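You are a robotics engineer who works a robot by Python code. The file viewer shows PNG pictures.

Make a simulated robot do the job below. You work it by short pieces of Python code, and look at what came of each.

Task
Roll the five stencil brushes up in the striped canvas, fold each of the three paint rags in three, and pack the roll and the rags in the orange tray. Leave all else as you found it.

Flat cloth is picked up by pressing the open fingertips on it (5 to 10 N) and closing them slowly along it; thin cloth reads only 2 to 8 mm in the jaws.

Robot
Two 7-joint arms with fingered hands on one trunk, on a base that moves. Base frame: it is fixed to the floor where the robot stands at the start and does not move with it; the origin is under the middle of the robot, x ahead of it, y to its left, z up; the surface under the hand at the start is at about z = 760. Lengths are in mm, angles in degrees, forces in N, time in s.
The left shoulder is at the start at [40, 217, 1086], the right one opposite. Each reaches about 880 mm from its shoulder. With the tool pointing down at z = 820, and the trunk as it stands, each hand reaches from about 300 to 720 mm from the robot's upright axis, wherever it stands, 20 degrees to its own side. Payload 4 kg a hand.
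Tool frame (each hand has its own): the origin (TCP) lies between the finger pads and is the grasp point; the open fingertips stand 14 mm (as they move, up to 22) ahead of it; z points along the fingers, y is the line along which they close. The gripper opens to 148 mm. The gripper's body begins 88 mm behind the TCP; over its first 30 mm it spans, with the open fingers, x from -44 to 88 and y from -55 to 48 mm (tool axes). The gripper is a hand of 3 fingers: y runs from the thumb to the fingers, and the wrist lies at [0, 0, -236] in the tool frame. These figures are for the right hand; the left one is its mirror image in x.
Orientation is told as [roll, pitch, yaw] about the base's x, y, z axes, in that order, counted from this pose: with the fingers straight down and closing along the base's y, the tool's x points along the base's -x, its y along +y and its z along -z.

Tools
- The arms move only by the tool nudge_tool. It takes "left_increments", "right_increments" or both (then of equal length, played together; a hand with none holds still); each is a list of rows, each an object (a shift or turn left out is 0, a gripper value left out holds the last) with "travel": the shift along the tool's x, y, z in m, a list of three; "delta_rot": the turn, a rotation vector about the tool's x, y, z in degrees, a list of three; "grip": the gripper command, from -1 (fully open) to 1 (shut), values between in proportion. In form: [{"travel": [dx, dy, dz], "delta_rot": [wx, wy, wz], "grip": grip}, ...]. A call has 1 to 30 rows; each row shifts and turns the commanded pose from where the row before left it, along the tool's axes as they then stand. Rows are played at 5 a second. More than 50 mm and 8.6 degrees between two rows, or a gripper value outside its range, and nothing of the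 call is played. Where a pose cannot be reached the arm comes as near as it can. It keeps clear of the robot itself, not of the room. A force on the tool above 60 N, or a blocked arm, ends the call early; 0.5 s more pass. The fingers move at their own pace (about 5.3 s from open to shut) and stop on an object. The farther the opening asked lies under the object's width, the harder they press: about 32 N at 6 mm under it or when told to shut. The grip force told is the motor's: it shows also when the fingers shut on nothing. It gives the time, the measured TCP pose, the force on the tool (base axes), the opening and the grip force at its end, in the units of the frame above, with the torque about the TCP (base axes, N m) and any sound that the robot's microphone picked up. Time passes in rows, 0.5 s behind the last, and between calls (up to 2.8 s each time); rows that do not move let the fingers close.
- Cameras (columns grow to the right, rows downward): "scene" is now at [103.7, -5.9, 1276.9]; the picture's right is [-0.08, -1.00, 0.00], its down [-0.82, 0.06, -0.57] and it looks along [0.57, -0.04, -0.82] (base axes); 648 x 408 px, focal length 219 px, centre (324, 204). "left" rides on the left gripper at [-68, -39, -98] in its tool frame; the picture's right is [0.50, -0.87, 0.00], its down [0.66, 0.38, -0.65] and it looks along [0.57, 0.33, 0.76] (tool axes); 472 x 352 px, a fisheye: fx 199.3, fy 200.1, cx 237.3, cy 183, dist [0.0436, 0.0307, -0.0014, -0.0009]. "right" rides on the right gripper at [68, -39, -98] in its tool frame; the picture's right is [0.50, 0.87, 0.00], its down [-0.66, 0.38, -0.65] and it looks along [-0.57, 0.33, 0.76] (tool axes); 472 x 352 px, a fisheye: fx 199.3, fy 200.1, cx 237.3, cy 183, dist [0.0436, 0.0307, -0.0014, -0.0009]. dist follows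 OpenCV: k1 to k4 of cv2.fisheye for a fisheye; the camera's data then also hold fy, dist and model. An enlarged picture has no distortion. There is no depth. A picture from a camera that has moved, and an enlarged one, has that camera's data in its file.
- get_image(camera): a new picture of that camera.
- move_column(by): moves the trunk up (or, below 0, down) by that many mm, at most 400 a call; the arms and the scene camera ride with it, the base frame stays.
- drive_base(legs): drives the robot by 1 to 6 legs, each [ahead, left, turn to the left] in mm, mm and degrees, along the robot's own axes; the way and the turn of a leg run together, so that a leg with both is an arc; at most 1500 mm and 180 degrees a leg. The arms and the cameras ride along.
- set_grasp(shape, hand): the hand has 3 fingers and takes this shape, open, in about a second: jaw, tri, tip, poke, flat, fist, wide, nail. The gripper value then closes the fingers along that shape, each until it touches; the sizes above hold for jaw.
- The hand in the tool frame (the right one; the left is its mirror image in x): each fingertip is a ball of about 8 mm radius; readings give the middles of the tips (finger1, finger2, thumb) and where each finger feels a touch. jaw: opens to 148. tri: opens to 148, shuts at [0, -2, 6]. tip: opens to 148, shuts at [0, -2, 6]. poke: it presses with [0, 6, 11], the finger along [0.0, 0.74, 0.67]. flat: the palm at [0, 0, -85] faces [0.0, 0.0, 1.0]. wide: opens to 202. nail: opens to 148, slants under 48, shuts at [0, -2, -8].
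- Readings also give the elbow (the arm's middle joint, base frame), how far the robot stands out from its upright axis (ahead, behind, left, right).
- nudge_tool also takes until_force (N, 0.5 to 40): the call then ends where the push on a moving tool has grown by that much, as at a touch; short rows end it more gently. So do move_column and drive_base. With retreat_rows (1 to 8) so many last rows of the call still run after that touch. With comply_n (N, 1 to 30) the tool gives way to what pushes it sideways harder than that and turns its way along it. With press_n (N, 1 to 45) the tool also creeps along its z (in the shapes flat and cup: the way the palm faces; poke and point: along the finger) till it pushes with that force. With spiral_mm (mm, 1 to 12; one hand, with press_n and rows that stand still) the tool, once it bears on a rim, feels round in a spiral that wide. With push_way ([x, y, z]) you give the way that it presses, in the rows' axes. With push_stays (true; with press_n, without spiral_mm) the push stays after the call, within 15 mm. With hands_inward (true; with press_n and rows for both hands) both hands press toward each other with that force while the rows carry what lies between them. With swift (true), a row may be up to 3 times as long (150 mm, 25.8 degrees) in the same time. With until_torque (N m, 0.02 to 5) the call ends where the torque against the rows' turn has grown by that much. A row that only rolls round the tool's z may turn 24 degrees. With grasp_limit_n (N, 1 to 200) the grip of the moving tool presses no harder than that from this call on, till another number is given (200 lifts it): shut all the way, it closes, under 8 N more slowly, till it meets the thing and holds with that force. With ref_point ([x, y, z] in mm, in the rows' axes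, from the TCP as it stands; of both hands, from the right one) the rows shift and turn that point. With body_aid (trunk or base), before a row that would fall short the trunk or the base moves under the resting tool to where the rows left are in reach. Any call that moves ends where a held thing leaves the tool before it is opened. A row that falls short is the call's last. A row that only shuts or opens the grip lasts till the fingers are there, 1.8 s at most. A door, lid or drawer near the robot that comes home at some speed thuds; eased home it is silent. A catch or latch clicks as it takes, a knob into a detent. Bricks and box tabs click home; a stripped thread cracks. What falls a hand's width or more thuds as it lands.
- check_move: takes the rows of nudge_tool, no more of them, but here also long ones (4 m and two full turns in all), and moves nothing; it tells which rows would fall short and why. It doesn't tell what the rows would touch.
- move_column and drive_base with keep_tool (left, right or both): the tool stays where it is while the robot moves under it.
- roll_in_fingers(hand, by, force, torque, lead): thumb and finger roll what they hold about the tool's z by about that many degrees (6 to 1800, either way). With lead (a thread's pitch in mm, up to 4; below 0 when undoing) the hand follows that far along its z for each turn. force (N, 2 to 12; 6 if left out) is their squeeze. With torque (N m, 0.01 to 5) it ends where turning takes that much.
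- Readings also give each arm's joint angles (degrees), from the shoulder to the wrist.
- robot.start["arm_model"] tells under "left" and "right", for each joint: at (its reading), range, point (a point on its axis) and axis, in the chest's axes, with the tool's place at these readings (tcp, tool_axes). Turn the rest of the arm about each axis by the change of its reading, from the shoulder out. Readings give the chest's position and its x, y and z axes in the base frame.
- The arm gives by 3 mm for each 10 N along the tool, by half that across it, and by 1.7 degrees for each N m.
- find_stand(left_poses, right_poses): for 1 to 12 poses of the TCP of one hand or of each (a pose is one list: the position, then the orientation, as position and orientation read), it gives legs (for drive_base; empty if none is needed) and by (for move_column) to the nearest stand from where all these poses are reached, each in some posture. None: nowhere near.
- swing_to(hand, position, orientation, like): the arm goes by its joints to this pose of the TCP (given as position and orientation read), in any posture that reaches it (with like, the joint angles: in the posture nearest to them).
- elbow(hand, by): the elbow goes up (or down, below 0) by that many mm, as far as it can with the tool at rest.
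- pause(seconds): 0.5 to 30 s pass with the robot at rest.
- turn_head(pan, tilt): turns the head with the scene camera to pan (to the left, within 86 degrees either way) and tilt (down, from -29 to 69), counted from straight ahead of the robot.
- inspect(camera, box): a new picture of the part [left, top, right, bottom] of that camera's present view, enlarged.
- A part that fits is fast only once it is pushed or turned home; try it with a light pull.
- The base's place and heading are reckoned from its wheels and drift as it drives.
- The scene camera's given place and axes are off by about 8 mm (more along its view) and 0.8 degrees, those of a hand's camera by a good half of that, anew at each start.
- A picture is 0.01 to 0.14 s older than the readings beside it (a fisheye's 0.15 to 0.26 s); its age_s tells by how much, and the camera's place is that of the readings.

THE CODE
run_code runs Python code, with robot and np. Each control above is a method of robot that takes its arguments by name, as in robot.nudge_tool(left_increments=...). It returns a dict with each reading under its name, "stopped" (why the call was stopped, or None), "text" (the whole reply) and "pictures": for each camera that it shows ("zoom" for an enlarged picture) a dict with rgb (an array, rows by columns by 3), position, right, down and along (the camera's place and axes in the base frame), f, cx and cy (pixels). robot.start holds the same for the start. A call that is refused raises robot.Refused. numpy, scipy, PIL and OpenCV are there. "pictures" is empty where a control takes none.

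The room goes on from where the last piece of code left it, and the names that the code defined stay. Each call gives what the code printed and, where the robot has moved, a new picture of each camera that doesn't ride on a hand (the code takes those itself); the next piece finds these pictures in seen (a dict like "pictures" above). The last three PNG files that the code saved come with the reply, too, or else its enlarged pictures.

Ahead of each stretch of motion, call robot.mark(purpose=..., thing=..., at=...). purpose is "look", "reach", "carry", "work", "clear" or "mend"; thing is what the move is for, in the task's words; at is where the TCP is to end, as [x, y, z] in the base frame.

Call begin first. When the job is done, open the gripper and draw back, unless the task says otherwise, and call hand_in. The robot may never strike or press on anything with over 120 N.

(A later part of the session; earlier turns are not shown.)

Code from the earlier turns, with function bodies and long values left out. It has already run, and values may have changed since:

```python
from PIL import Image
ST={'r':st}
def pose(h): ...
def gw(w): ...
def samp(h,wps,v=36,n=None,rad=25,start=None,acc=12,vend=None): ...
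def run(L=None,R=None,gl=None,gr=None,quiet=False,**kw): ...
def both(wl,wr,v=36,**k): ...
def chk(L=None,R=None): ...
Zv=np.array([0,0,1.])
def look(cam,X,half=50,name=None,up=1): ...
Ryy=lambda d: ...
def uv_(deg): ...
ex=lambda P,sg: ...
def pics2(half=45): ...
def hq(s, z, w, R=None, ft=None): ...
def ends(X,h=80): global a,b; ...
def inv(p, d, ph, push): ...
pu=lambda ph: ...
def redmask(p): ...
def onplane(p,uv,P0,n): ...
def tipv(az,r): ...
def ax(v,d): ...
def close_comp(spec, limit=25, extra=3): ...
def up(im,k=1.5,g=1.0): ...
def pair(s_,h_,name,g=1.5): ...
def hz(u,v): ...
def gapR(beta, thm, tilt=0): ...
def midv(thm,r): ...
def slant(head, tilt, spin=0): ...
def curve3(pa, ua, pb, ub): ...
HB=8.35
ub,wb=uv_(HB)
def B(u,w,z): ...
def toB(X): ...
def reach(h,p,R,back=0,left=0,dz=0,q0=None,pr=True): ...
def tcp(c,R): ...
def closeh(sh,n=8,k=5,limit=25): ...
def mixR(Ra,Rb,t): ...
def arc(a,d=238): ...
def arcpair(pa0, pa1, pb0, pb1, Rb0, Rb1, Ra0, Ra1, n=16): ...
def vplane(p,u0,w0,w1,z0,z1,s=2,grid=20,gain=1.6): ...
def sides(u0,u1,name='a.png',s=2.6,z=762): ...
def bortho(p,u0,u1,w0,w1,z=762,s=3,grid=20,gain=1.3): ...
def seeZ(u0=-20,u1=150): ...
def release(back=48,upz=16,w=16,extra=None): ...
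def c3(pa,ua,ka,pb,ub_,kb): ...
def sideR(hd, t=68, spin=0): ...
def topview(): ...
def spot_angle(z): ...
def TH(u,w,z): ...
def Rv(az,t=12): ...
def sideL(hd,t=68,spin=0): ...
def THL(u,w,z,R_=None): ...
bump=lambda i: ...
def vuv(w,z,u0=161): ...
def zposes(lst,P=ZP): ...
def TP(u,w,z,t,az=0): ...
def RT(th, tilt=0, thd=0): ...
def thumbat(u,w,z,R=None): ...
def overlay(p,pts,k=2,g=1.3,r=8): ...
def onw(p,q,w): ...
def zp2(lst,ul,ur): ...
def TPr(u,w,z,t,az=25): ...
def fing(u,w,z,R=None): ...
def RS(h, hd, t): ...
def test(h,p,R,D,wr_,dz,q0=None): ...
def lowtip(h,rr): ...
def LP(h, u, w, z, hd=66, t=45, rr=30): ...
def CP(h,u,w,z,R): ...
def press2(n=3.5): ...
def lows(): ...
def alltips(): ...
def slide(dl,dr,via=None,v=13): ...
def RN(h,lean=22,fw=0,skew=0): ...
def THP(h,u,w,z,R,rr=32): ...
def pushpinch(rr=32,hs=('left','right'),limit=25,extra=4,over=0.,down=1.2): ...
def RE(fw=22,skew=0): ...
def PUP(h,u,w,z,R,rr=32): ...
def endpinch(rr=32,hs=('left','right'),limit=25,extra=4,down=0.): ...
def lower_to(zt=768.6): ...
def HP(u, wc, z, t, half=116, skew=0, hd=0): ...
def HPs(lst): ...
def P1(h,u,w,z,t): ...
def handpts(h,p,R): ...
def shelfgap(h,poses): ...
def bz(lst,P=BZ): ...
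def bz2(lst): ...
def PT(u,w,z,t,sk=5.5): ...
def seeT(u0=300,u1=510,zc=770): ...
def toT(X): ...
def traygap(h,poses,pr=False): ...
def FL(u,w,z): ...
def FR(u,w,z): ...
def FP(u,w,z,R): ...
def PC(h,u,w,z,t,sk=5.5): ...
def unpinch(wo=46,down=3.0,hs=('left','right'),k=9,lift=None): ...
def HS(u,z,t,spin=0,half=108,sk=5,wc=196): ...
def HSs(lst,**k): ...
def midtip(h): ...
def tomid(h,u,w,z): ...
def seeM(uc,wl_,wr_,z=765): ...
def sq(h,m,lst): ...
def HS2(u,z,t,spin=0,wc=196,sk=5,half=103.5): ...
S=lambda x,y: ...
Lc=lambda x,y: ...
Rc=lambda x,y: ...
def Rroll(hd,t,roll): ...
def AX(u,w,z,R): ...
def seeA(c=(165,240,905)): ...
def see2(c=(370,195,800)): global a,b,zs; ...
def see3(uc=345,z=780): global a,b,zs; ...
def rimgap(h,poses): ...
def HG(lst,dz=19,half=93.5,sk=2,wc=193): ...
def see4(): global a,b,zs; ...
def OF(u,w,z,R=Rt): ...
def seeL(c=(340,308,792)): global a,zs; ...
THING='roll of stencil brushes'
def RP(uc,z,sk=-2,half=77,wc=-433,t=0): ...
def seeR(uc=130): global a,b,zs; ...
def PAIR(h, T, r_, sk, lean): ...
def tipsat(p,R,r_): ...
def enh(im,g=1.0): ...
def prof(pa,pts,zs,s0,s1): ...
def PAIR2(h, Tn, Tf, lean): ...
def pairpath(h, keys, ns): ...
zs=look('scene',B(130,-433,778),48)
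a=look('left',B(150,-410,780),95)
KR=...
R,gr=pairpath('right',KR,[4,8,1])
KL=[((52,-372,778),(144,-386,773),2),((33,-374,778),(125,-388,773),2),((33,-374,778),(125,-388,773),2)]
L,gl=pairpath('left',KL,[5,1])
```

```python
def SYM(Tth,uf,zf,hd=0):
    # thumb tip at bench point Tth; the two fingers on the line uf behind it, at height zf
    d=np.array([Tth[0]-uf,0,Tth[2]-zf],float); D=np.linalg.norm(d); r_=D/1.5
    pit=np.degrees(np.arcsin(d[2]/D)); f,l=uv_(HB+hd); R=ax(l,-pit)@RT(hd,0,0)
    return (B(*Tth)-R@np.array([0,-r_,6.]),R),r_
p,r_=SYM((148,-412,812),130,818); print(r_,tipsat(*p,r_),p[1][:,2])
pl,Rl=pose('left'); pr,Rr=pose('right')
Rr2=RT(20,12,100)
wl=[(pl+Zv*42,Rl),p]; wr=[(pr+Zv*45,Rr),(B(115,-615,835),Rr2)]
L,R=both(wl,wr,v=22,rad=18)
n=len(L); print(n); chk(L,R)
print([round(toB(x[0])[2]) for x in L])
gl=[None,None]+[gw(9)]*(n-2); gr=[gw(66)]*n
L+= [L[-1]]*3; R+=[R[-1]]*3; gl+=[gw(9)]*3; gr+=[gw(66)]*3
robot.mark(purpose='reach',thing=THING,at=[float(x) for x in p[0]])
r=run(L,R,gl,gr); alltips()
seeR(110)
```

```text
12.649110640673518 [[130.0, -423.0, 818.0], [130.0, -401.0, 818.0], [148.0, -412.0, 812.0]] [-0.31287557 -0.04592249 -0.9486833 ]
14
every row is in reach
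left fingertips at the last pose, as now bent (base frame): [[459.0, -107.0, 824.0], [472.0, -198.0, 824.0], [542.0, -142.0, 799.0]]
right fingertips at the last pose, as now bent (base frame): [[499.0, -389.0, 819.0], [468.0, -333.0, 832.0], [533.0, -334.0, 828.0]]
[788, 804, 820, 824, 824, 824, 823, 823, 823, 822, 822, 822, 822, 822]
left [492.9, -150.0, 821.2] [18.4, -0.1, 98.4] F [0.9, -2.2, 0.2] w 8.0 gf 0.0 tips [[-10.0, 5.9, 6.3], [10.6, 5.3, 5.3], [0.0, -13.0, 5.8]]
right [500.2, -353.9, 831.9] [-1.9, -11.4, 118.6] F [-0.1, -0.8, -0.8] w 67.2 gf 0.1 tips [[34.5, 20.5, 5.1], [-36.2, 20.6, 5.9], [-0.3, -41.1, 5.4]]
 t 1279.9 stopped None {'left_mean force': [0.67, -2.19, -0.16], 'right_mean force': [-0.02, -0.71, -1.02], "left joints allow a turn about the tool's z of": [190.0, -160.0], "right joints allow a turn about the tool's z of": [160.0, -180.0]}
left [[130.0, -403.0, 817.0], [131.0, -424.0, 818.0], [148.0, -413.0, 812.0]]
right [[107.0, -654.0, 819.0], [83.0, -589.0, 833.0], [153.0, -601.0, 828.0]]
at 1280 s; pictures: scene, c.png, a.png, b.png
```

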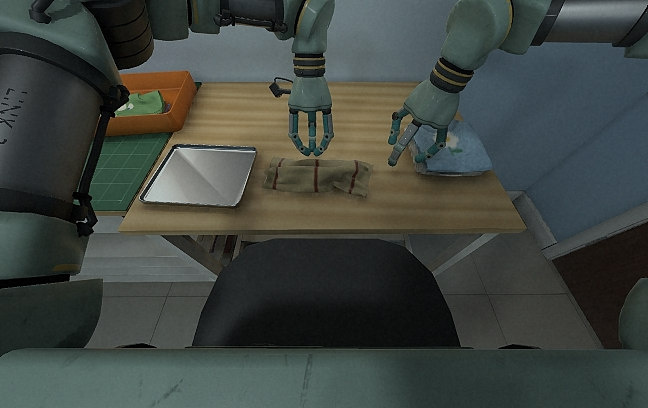

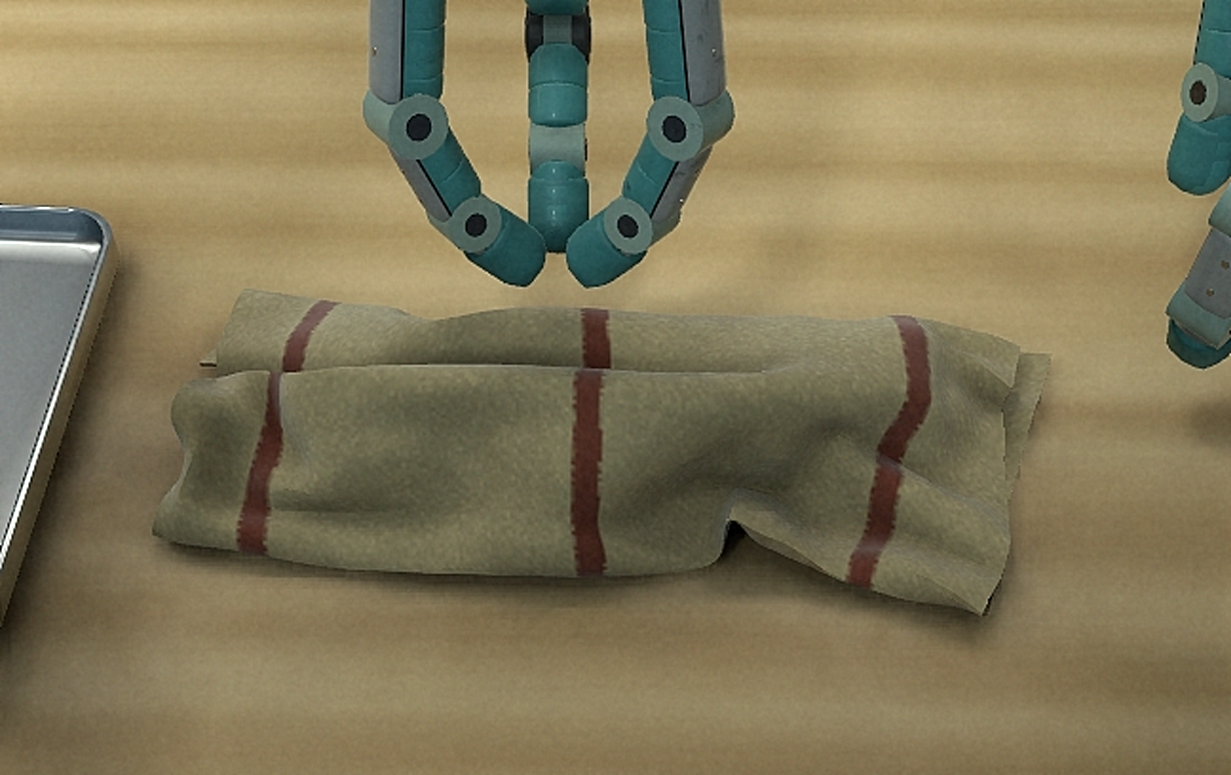

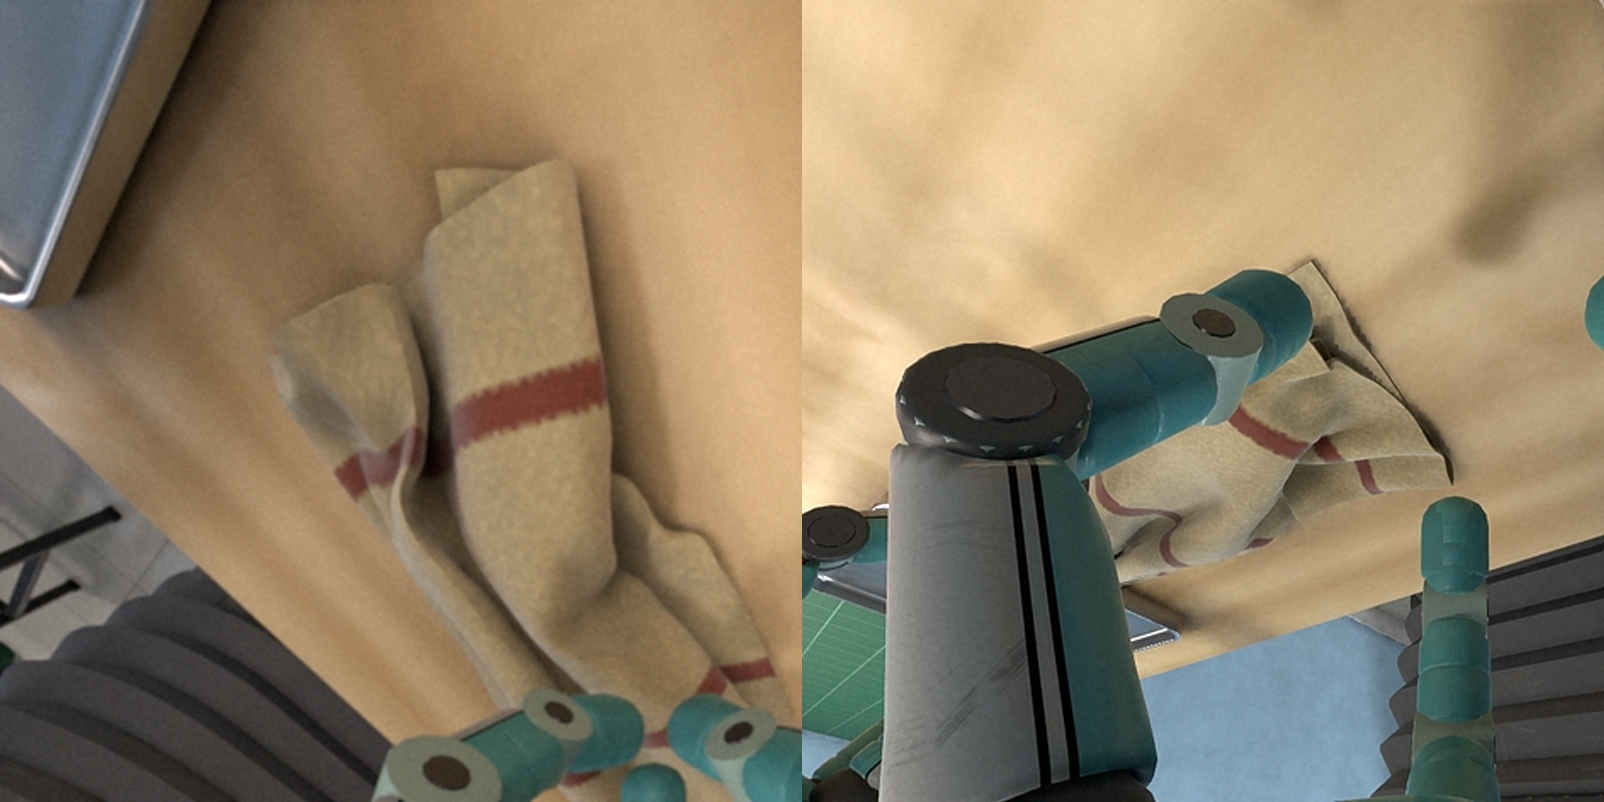

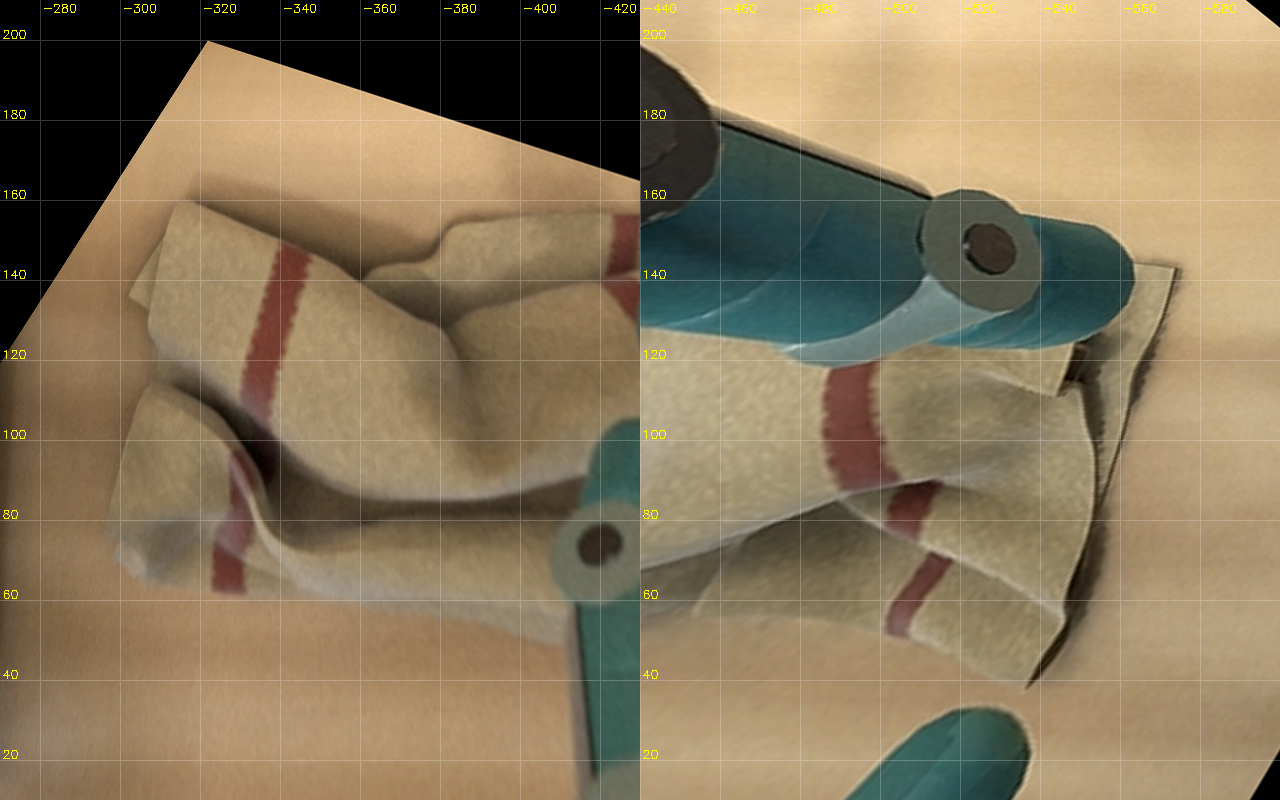

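```python
p1,_=SYM((150,-412,780),132,786); p2,_=SYM((149,-412,767.8),131,774)
robot.mark(purpose='reach',thing=THING,at=[float(x) for x in p2[0]])
L=samp('left',[p1],v=10,acc=5,vend=0.3)+samp('left',[p2],v=2.5,acc=2.5,start=p1)
r=run(L,None,until_force=7); alltips()
seeR(110)
```

```text
left [495.4, -148.1, 779.0] [18.9, -0.2, 98.4] F [1.6, -2.2, 3.4] w 9.2 gf 0.1 tips [[-10.0, 5.9, 6.3], [10.6, 5.3, 5.3], [0.2, -11.3, 5.6]]
 t 1283.1 stopped None {"left joints allow a turn about the tool's z of": [190.0, -160.0]}
left [[132.0, -402.0, 775.0], [133.0, -422.0, 776.0], [149.0, -412.0, 770.0]]
right [[107.0, -653.0, 820.0], [83.0, -588.0, 833.0], [153.0, -600.0, 829.0]]
at 1283 s; pictures: scene, c.png, a.png, b.png
```

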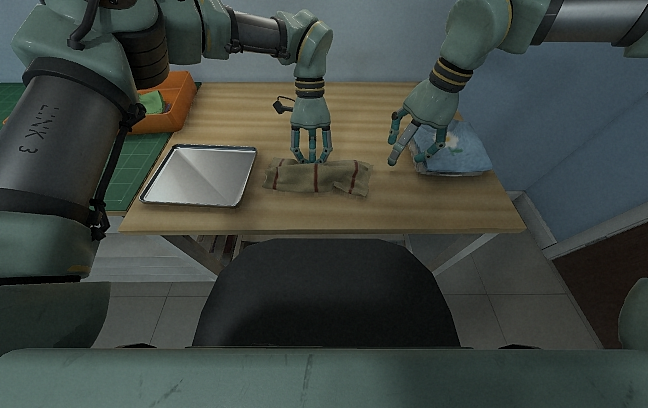

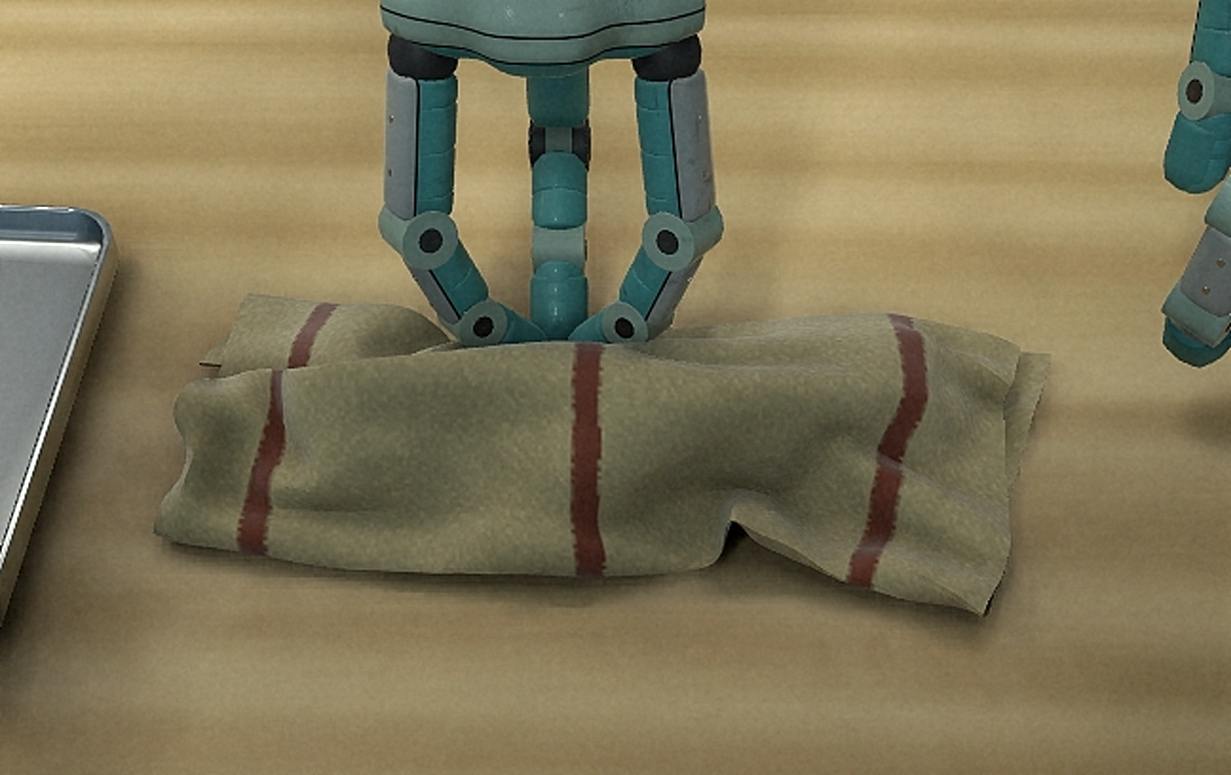

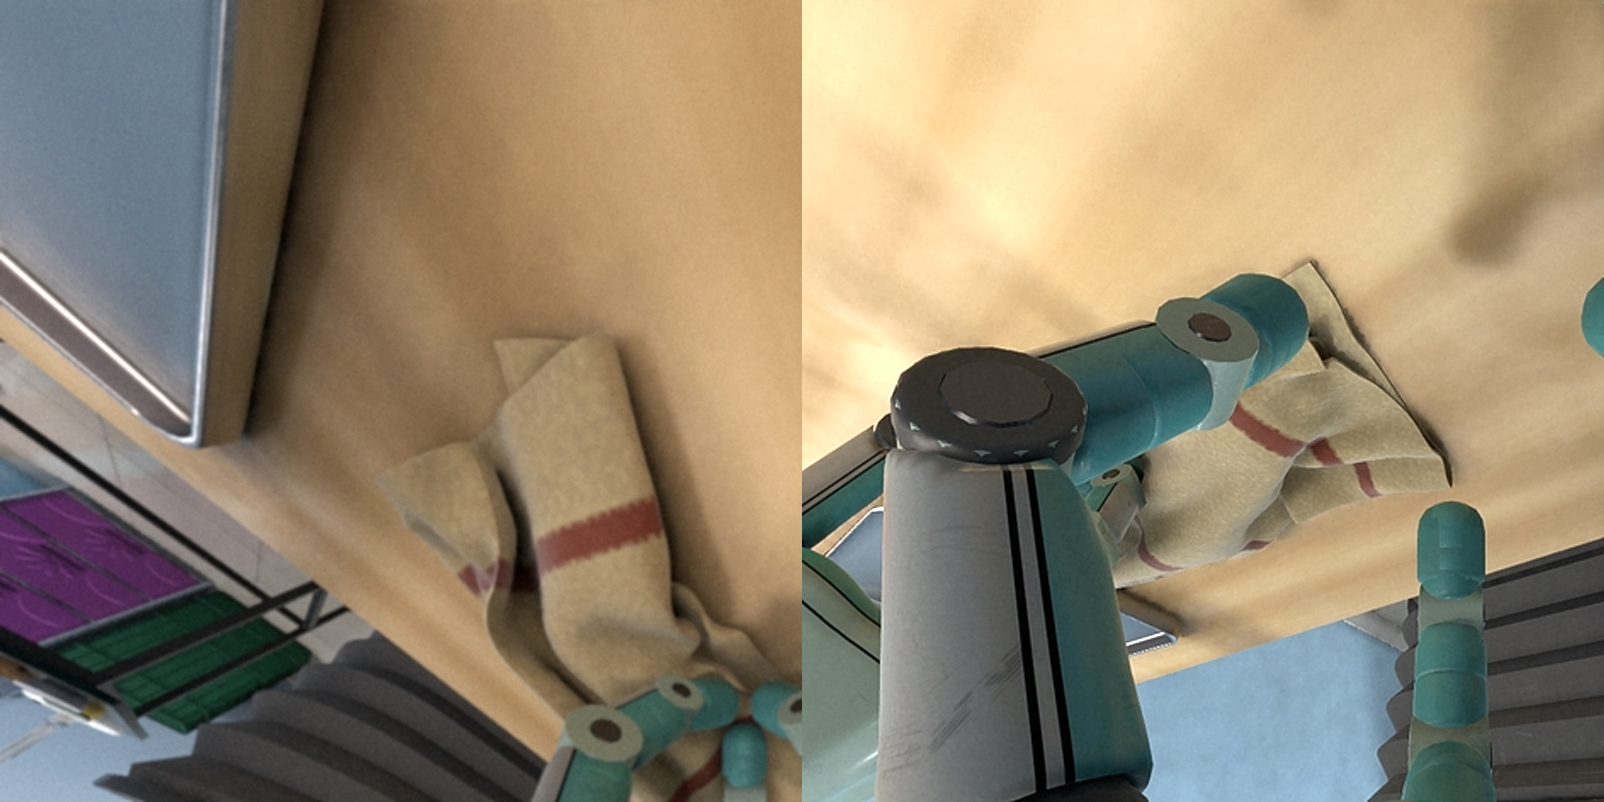

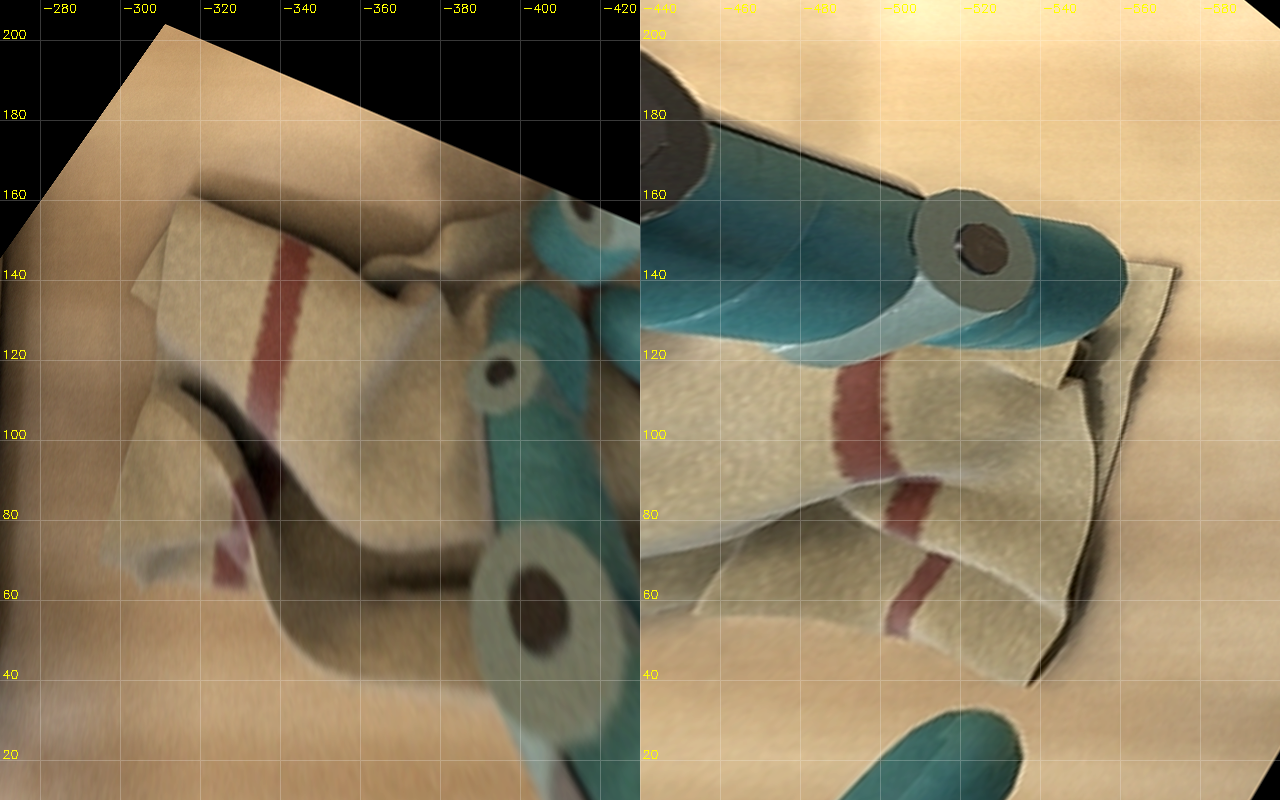

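```python
def sympath(keys,ns):
    P=[];G=[]
    for (k0,k1,n) in zip(keys[:-1],keys[1:],ns):
        for i in range(n):
            t=(i+1)/n; q=[np.array(x,float)*(1-t)+np.array(y,float)*t for x,y in zip(k0,k1)]
            p,r_=SYM(q[0],float(q[1]),float(q[2]),float(q[3])); P.append(p); G.append(gw(2*r_-16))
    return P,G
K=[((149,-412,767.8),131,774,0),((152,-412,766.6),131,773,0),((168,-412,766.4),129,773,0),((195,-412,766.2),127,773.5,0),((195,-412,766.2),127,773.5,0)]
L,gl=sympath(K,[1,5,8,1])
robot.mark(purpose='work',thing=THING,at=[float(x) for x in L[-1][0]])
r=run(L,None,gl); alltips()
seeR(130)
```

```text
left [506.2, -147.1, 779.7] [5.5, 0.5, 98.0] F [1.4, -2.5, 6.7] w 71.8 gf 6.3 tips [[-34.4, 18.7, 4.5], [36.1, 20.0, 5.2], [-0.1, -45.2, 5.0]]
 t 1286.7 stopped None {"left joints allow a turn about the tool's z of": [200.0, -140.0]}
left [[132.0, -378.0, 777.0], [130.0, -448.0, 777.0], [195.0, -413.0, 770.0]]
right [[107.0, -653.0, 820.0], [83.0, -588.0, 833.0], [153.0, -600.0, 829.0]]
at 1287 s; pictures: scene, c.png, a.png, b.png
```

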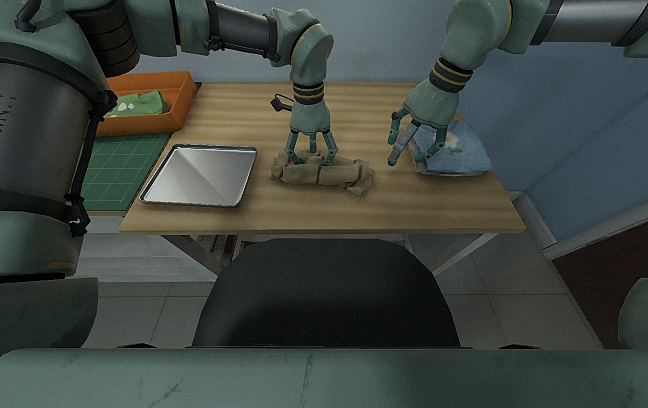

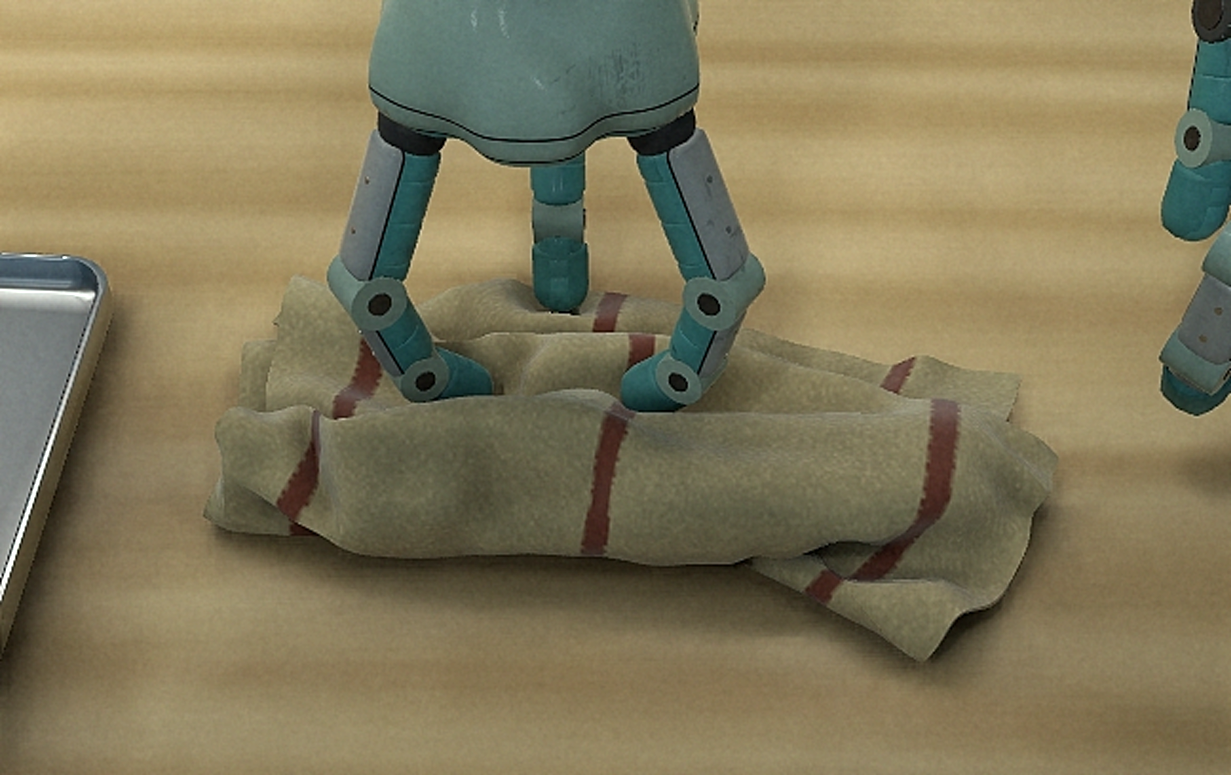

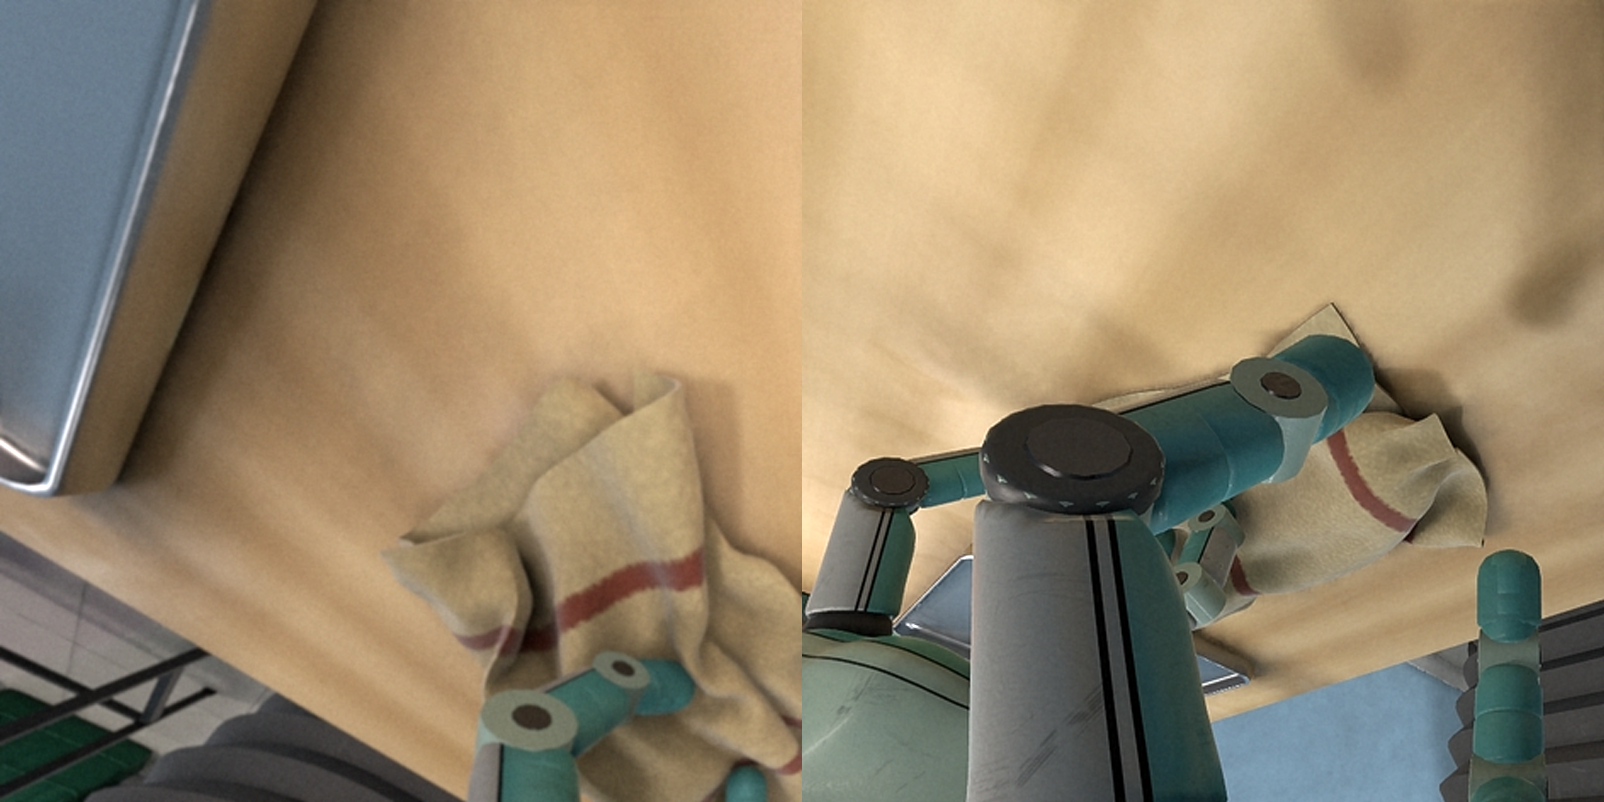

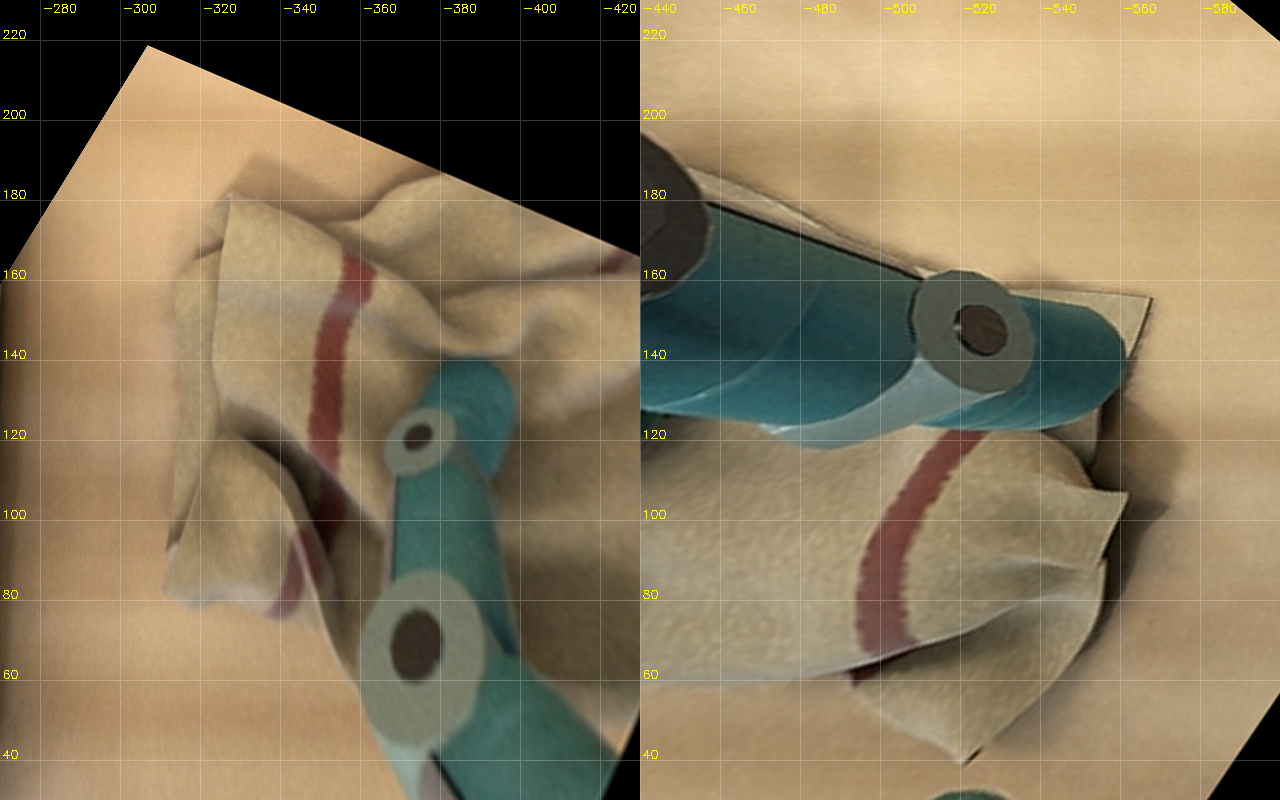

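```python
a=look('left',B(150,-410,772),60); b=look('right',B(110,-480,780),60)
Image.fromarray(np.hstack([up(a['rgb'],1.7,1.3),up(b['rgb'],1.7,1.3)])).save('a.png')
zs=look('scene',B(140,-430,778),28); Image.fromarray(up(zs['rgb'],1.9,1.5)).save('c.png')
print(ST['r']['text'][:900])
```

```text
time_s: 1286.7
left_position: [506.2, -147.1, 779.7]
left_orientation: [5.5, 0.5, 98.0]
left_contact_force: [1.4, -2.5, 6.7]
left_wrist_torque: [0.43, -0.42, -0.07]
left_width: 71.8
left_gripper_force: 6.3
left_shape: jaw
left_fingertips: [[-34.4, 18.7, 4.5], [36.1, 20.0, 5.2], [-0.1, -45.2, 5.0]]
left_joint angles: [109.9, 11.3, -116.9, 83.9, -86.8, 86.5, 36.7]
left_elbow: [351.0, 62.0, 1097.0]
right_position: [500.1, -352.8, 832.4]
right_orientation: [-1.9, -11.4, 118.6]
right_contact_force: [-0.7, -1.4, -0.3]
right_wrist_torque: [0.27, -0.07, -0.07]
right_width: 67.2
right_gripper_force: 0.1
right_shape: jaw
right_fingertips: [[34.5, 20.5, 5.1], [-36.2, 20.6, 5.9], [-0.3, -41.1, 5.4]]
right_joint angles: [116.3, 41.0, -113.4, 104.9, -88.9, 84.9, 11.8]
right_elbow: [376.0, -639.0, 1105.0]
left joints allow a turn about the tool's z of: [200.0, -140.0]
trunk travel left (down, up): [-15
at 1287 s; pictures: a.png, c.png
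```

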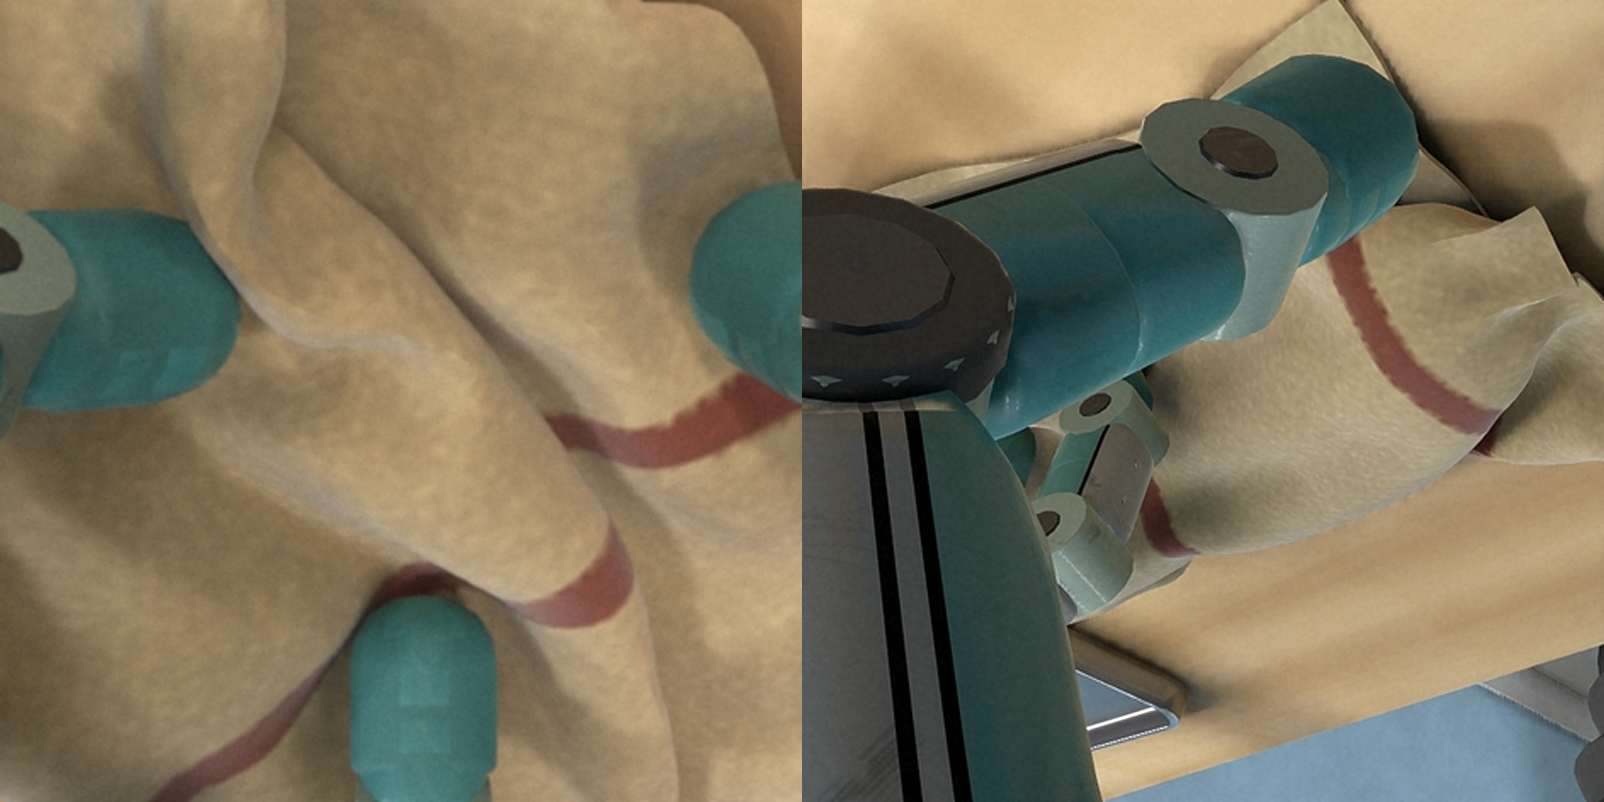

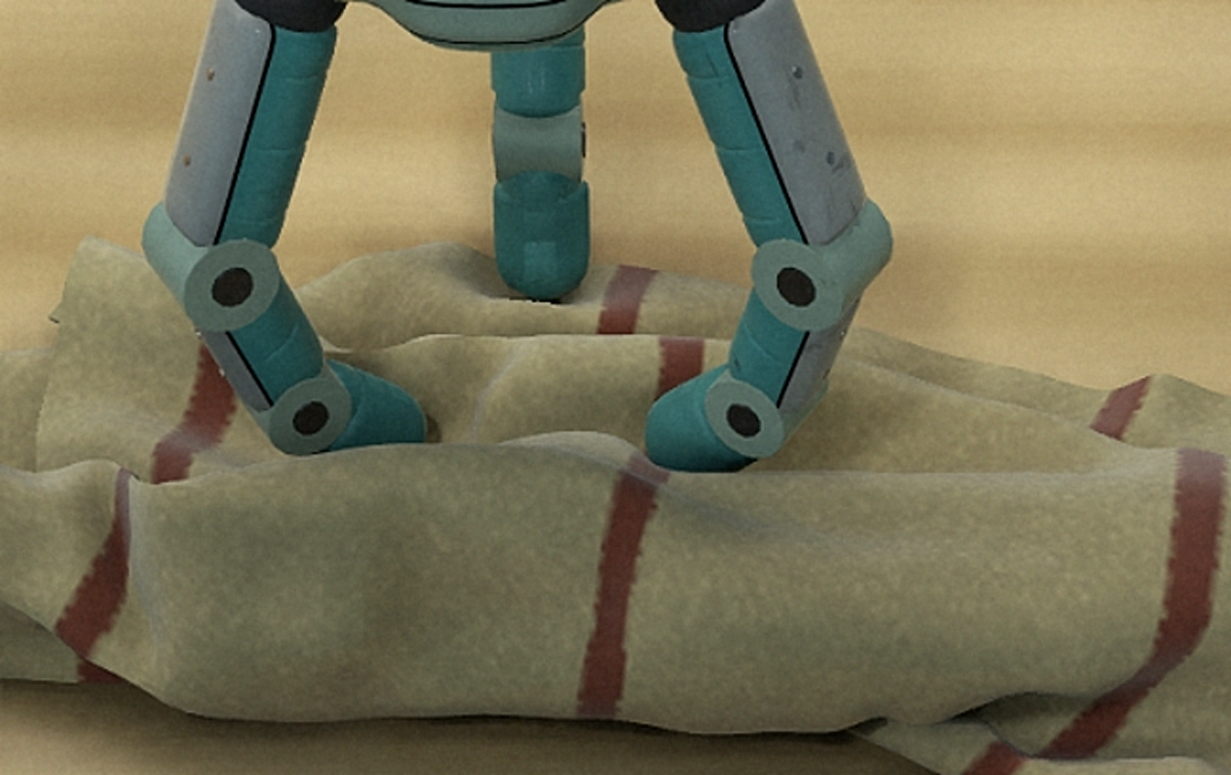

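```python
pl,Rl=pose('left')
p,r_=SYM((192,-432,800),173,806)
L=samp('left',[(pl+Zv*26+ub*4,Rl),p],v=8,acc=5,rad=12)
n=len(L); print(n)
gl=[gw(64),gw(58)]+[gw(2*r_-16)]*(n-2)
L+=[L[-1]]*max(0,12-n); gl+=[gl[-1]]*max(0,12-n)
robot.mark(purpose='reach',thing=THING,at=[float(x) for x in p[0]])
r=run(L,None,gl); alltips()
def seeC(uc=140):
    global zs,a,b
    zs=look('scene',B(uc,-433,778),40); Image.fromarray(up(zs['rgb'],1.9,1.45)).save('c.png')
    a=look('left',B(uc,-400,775),110); b=look('right',B(uc,-500,775),80)
    Image.fromarray(np.hstack([up(a['rgb'],1.7,1.3),up(b['rgb'],1.7,1.3)])).save('a.png')
    Image.fromarray(bortho(a,uc-100,uc+100,-580,-280,z=765,s=4,gain=1.3)).save('b.png')
seeC(150)
```

```text
13
left [538.2, -160.7, 805.1] [18.1, -0.4, 98.7] F [1.1, -3.0, -0.5] w 11.2 gf 0.0 tips [[-11.0, 6.6, 5.5], [11.4, 5.7, 6.7], [-0.1, -13.2, 5.2]]
 t 1290.8 stopped None {"left joints allow a turn about the tool's z of": [180.0, -170.0]}
left [[173.0, -420.0, 802.0], [173.0, -442.0, 800.0], [192.0, -430.0, 796.0]]
right [[107.0, -653.0, 820.0], [83.0, -588.0, 833.0], [153.0, -600.0, 828.0]]
at 1291 s; pictures: scene, c.png, a.png, b.png
```

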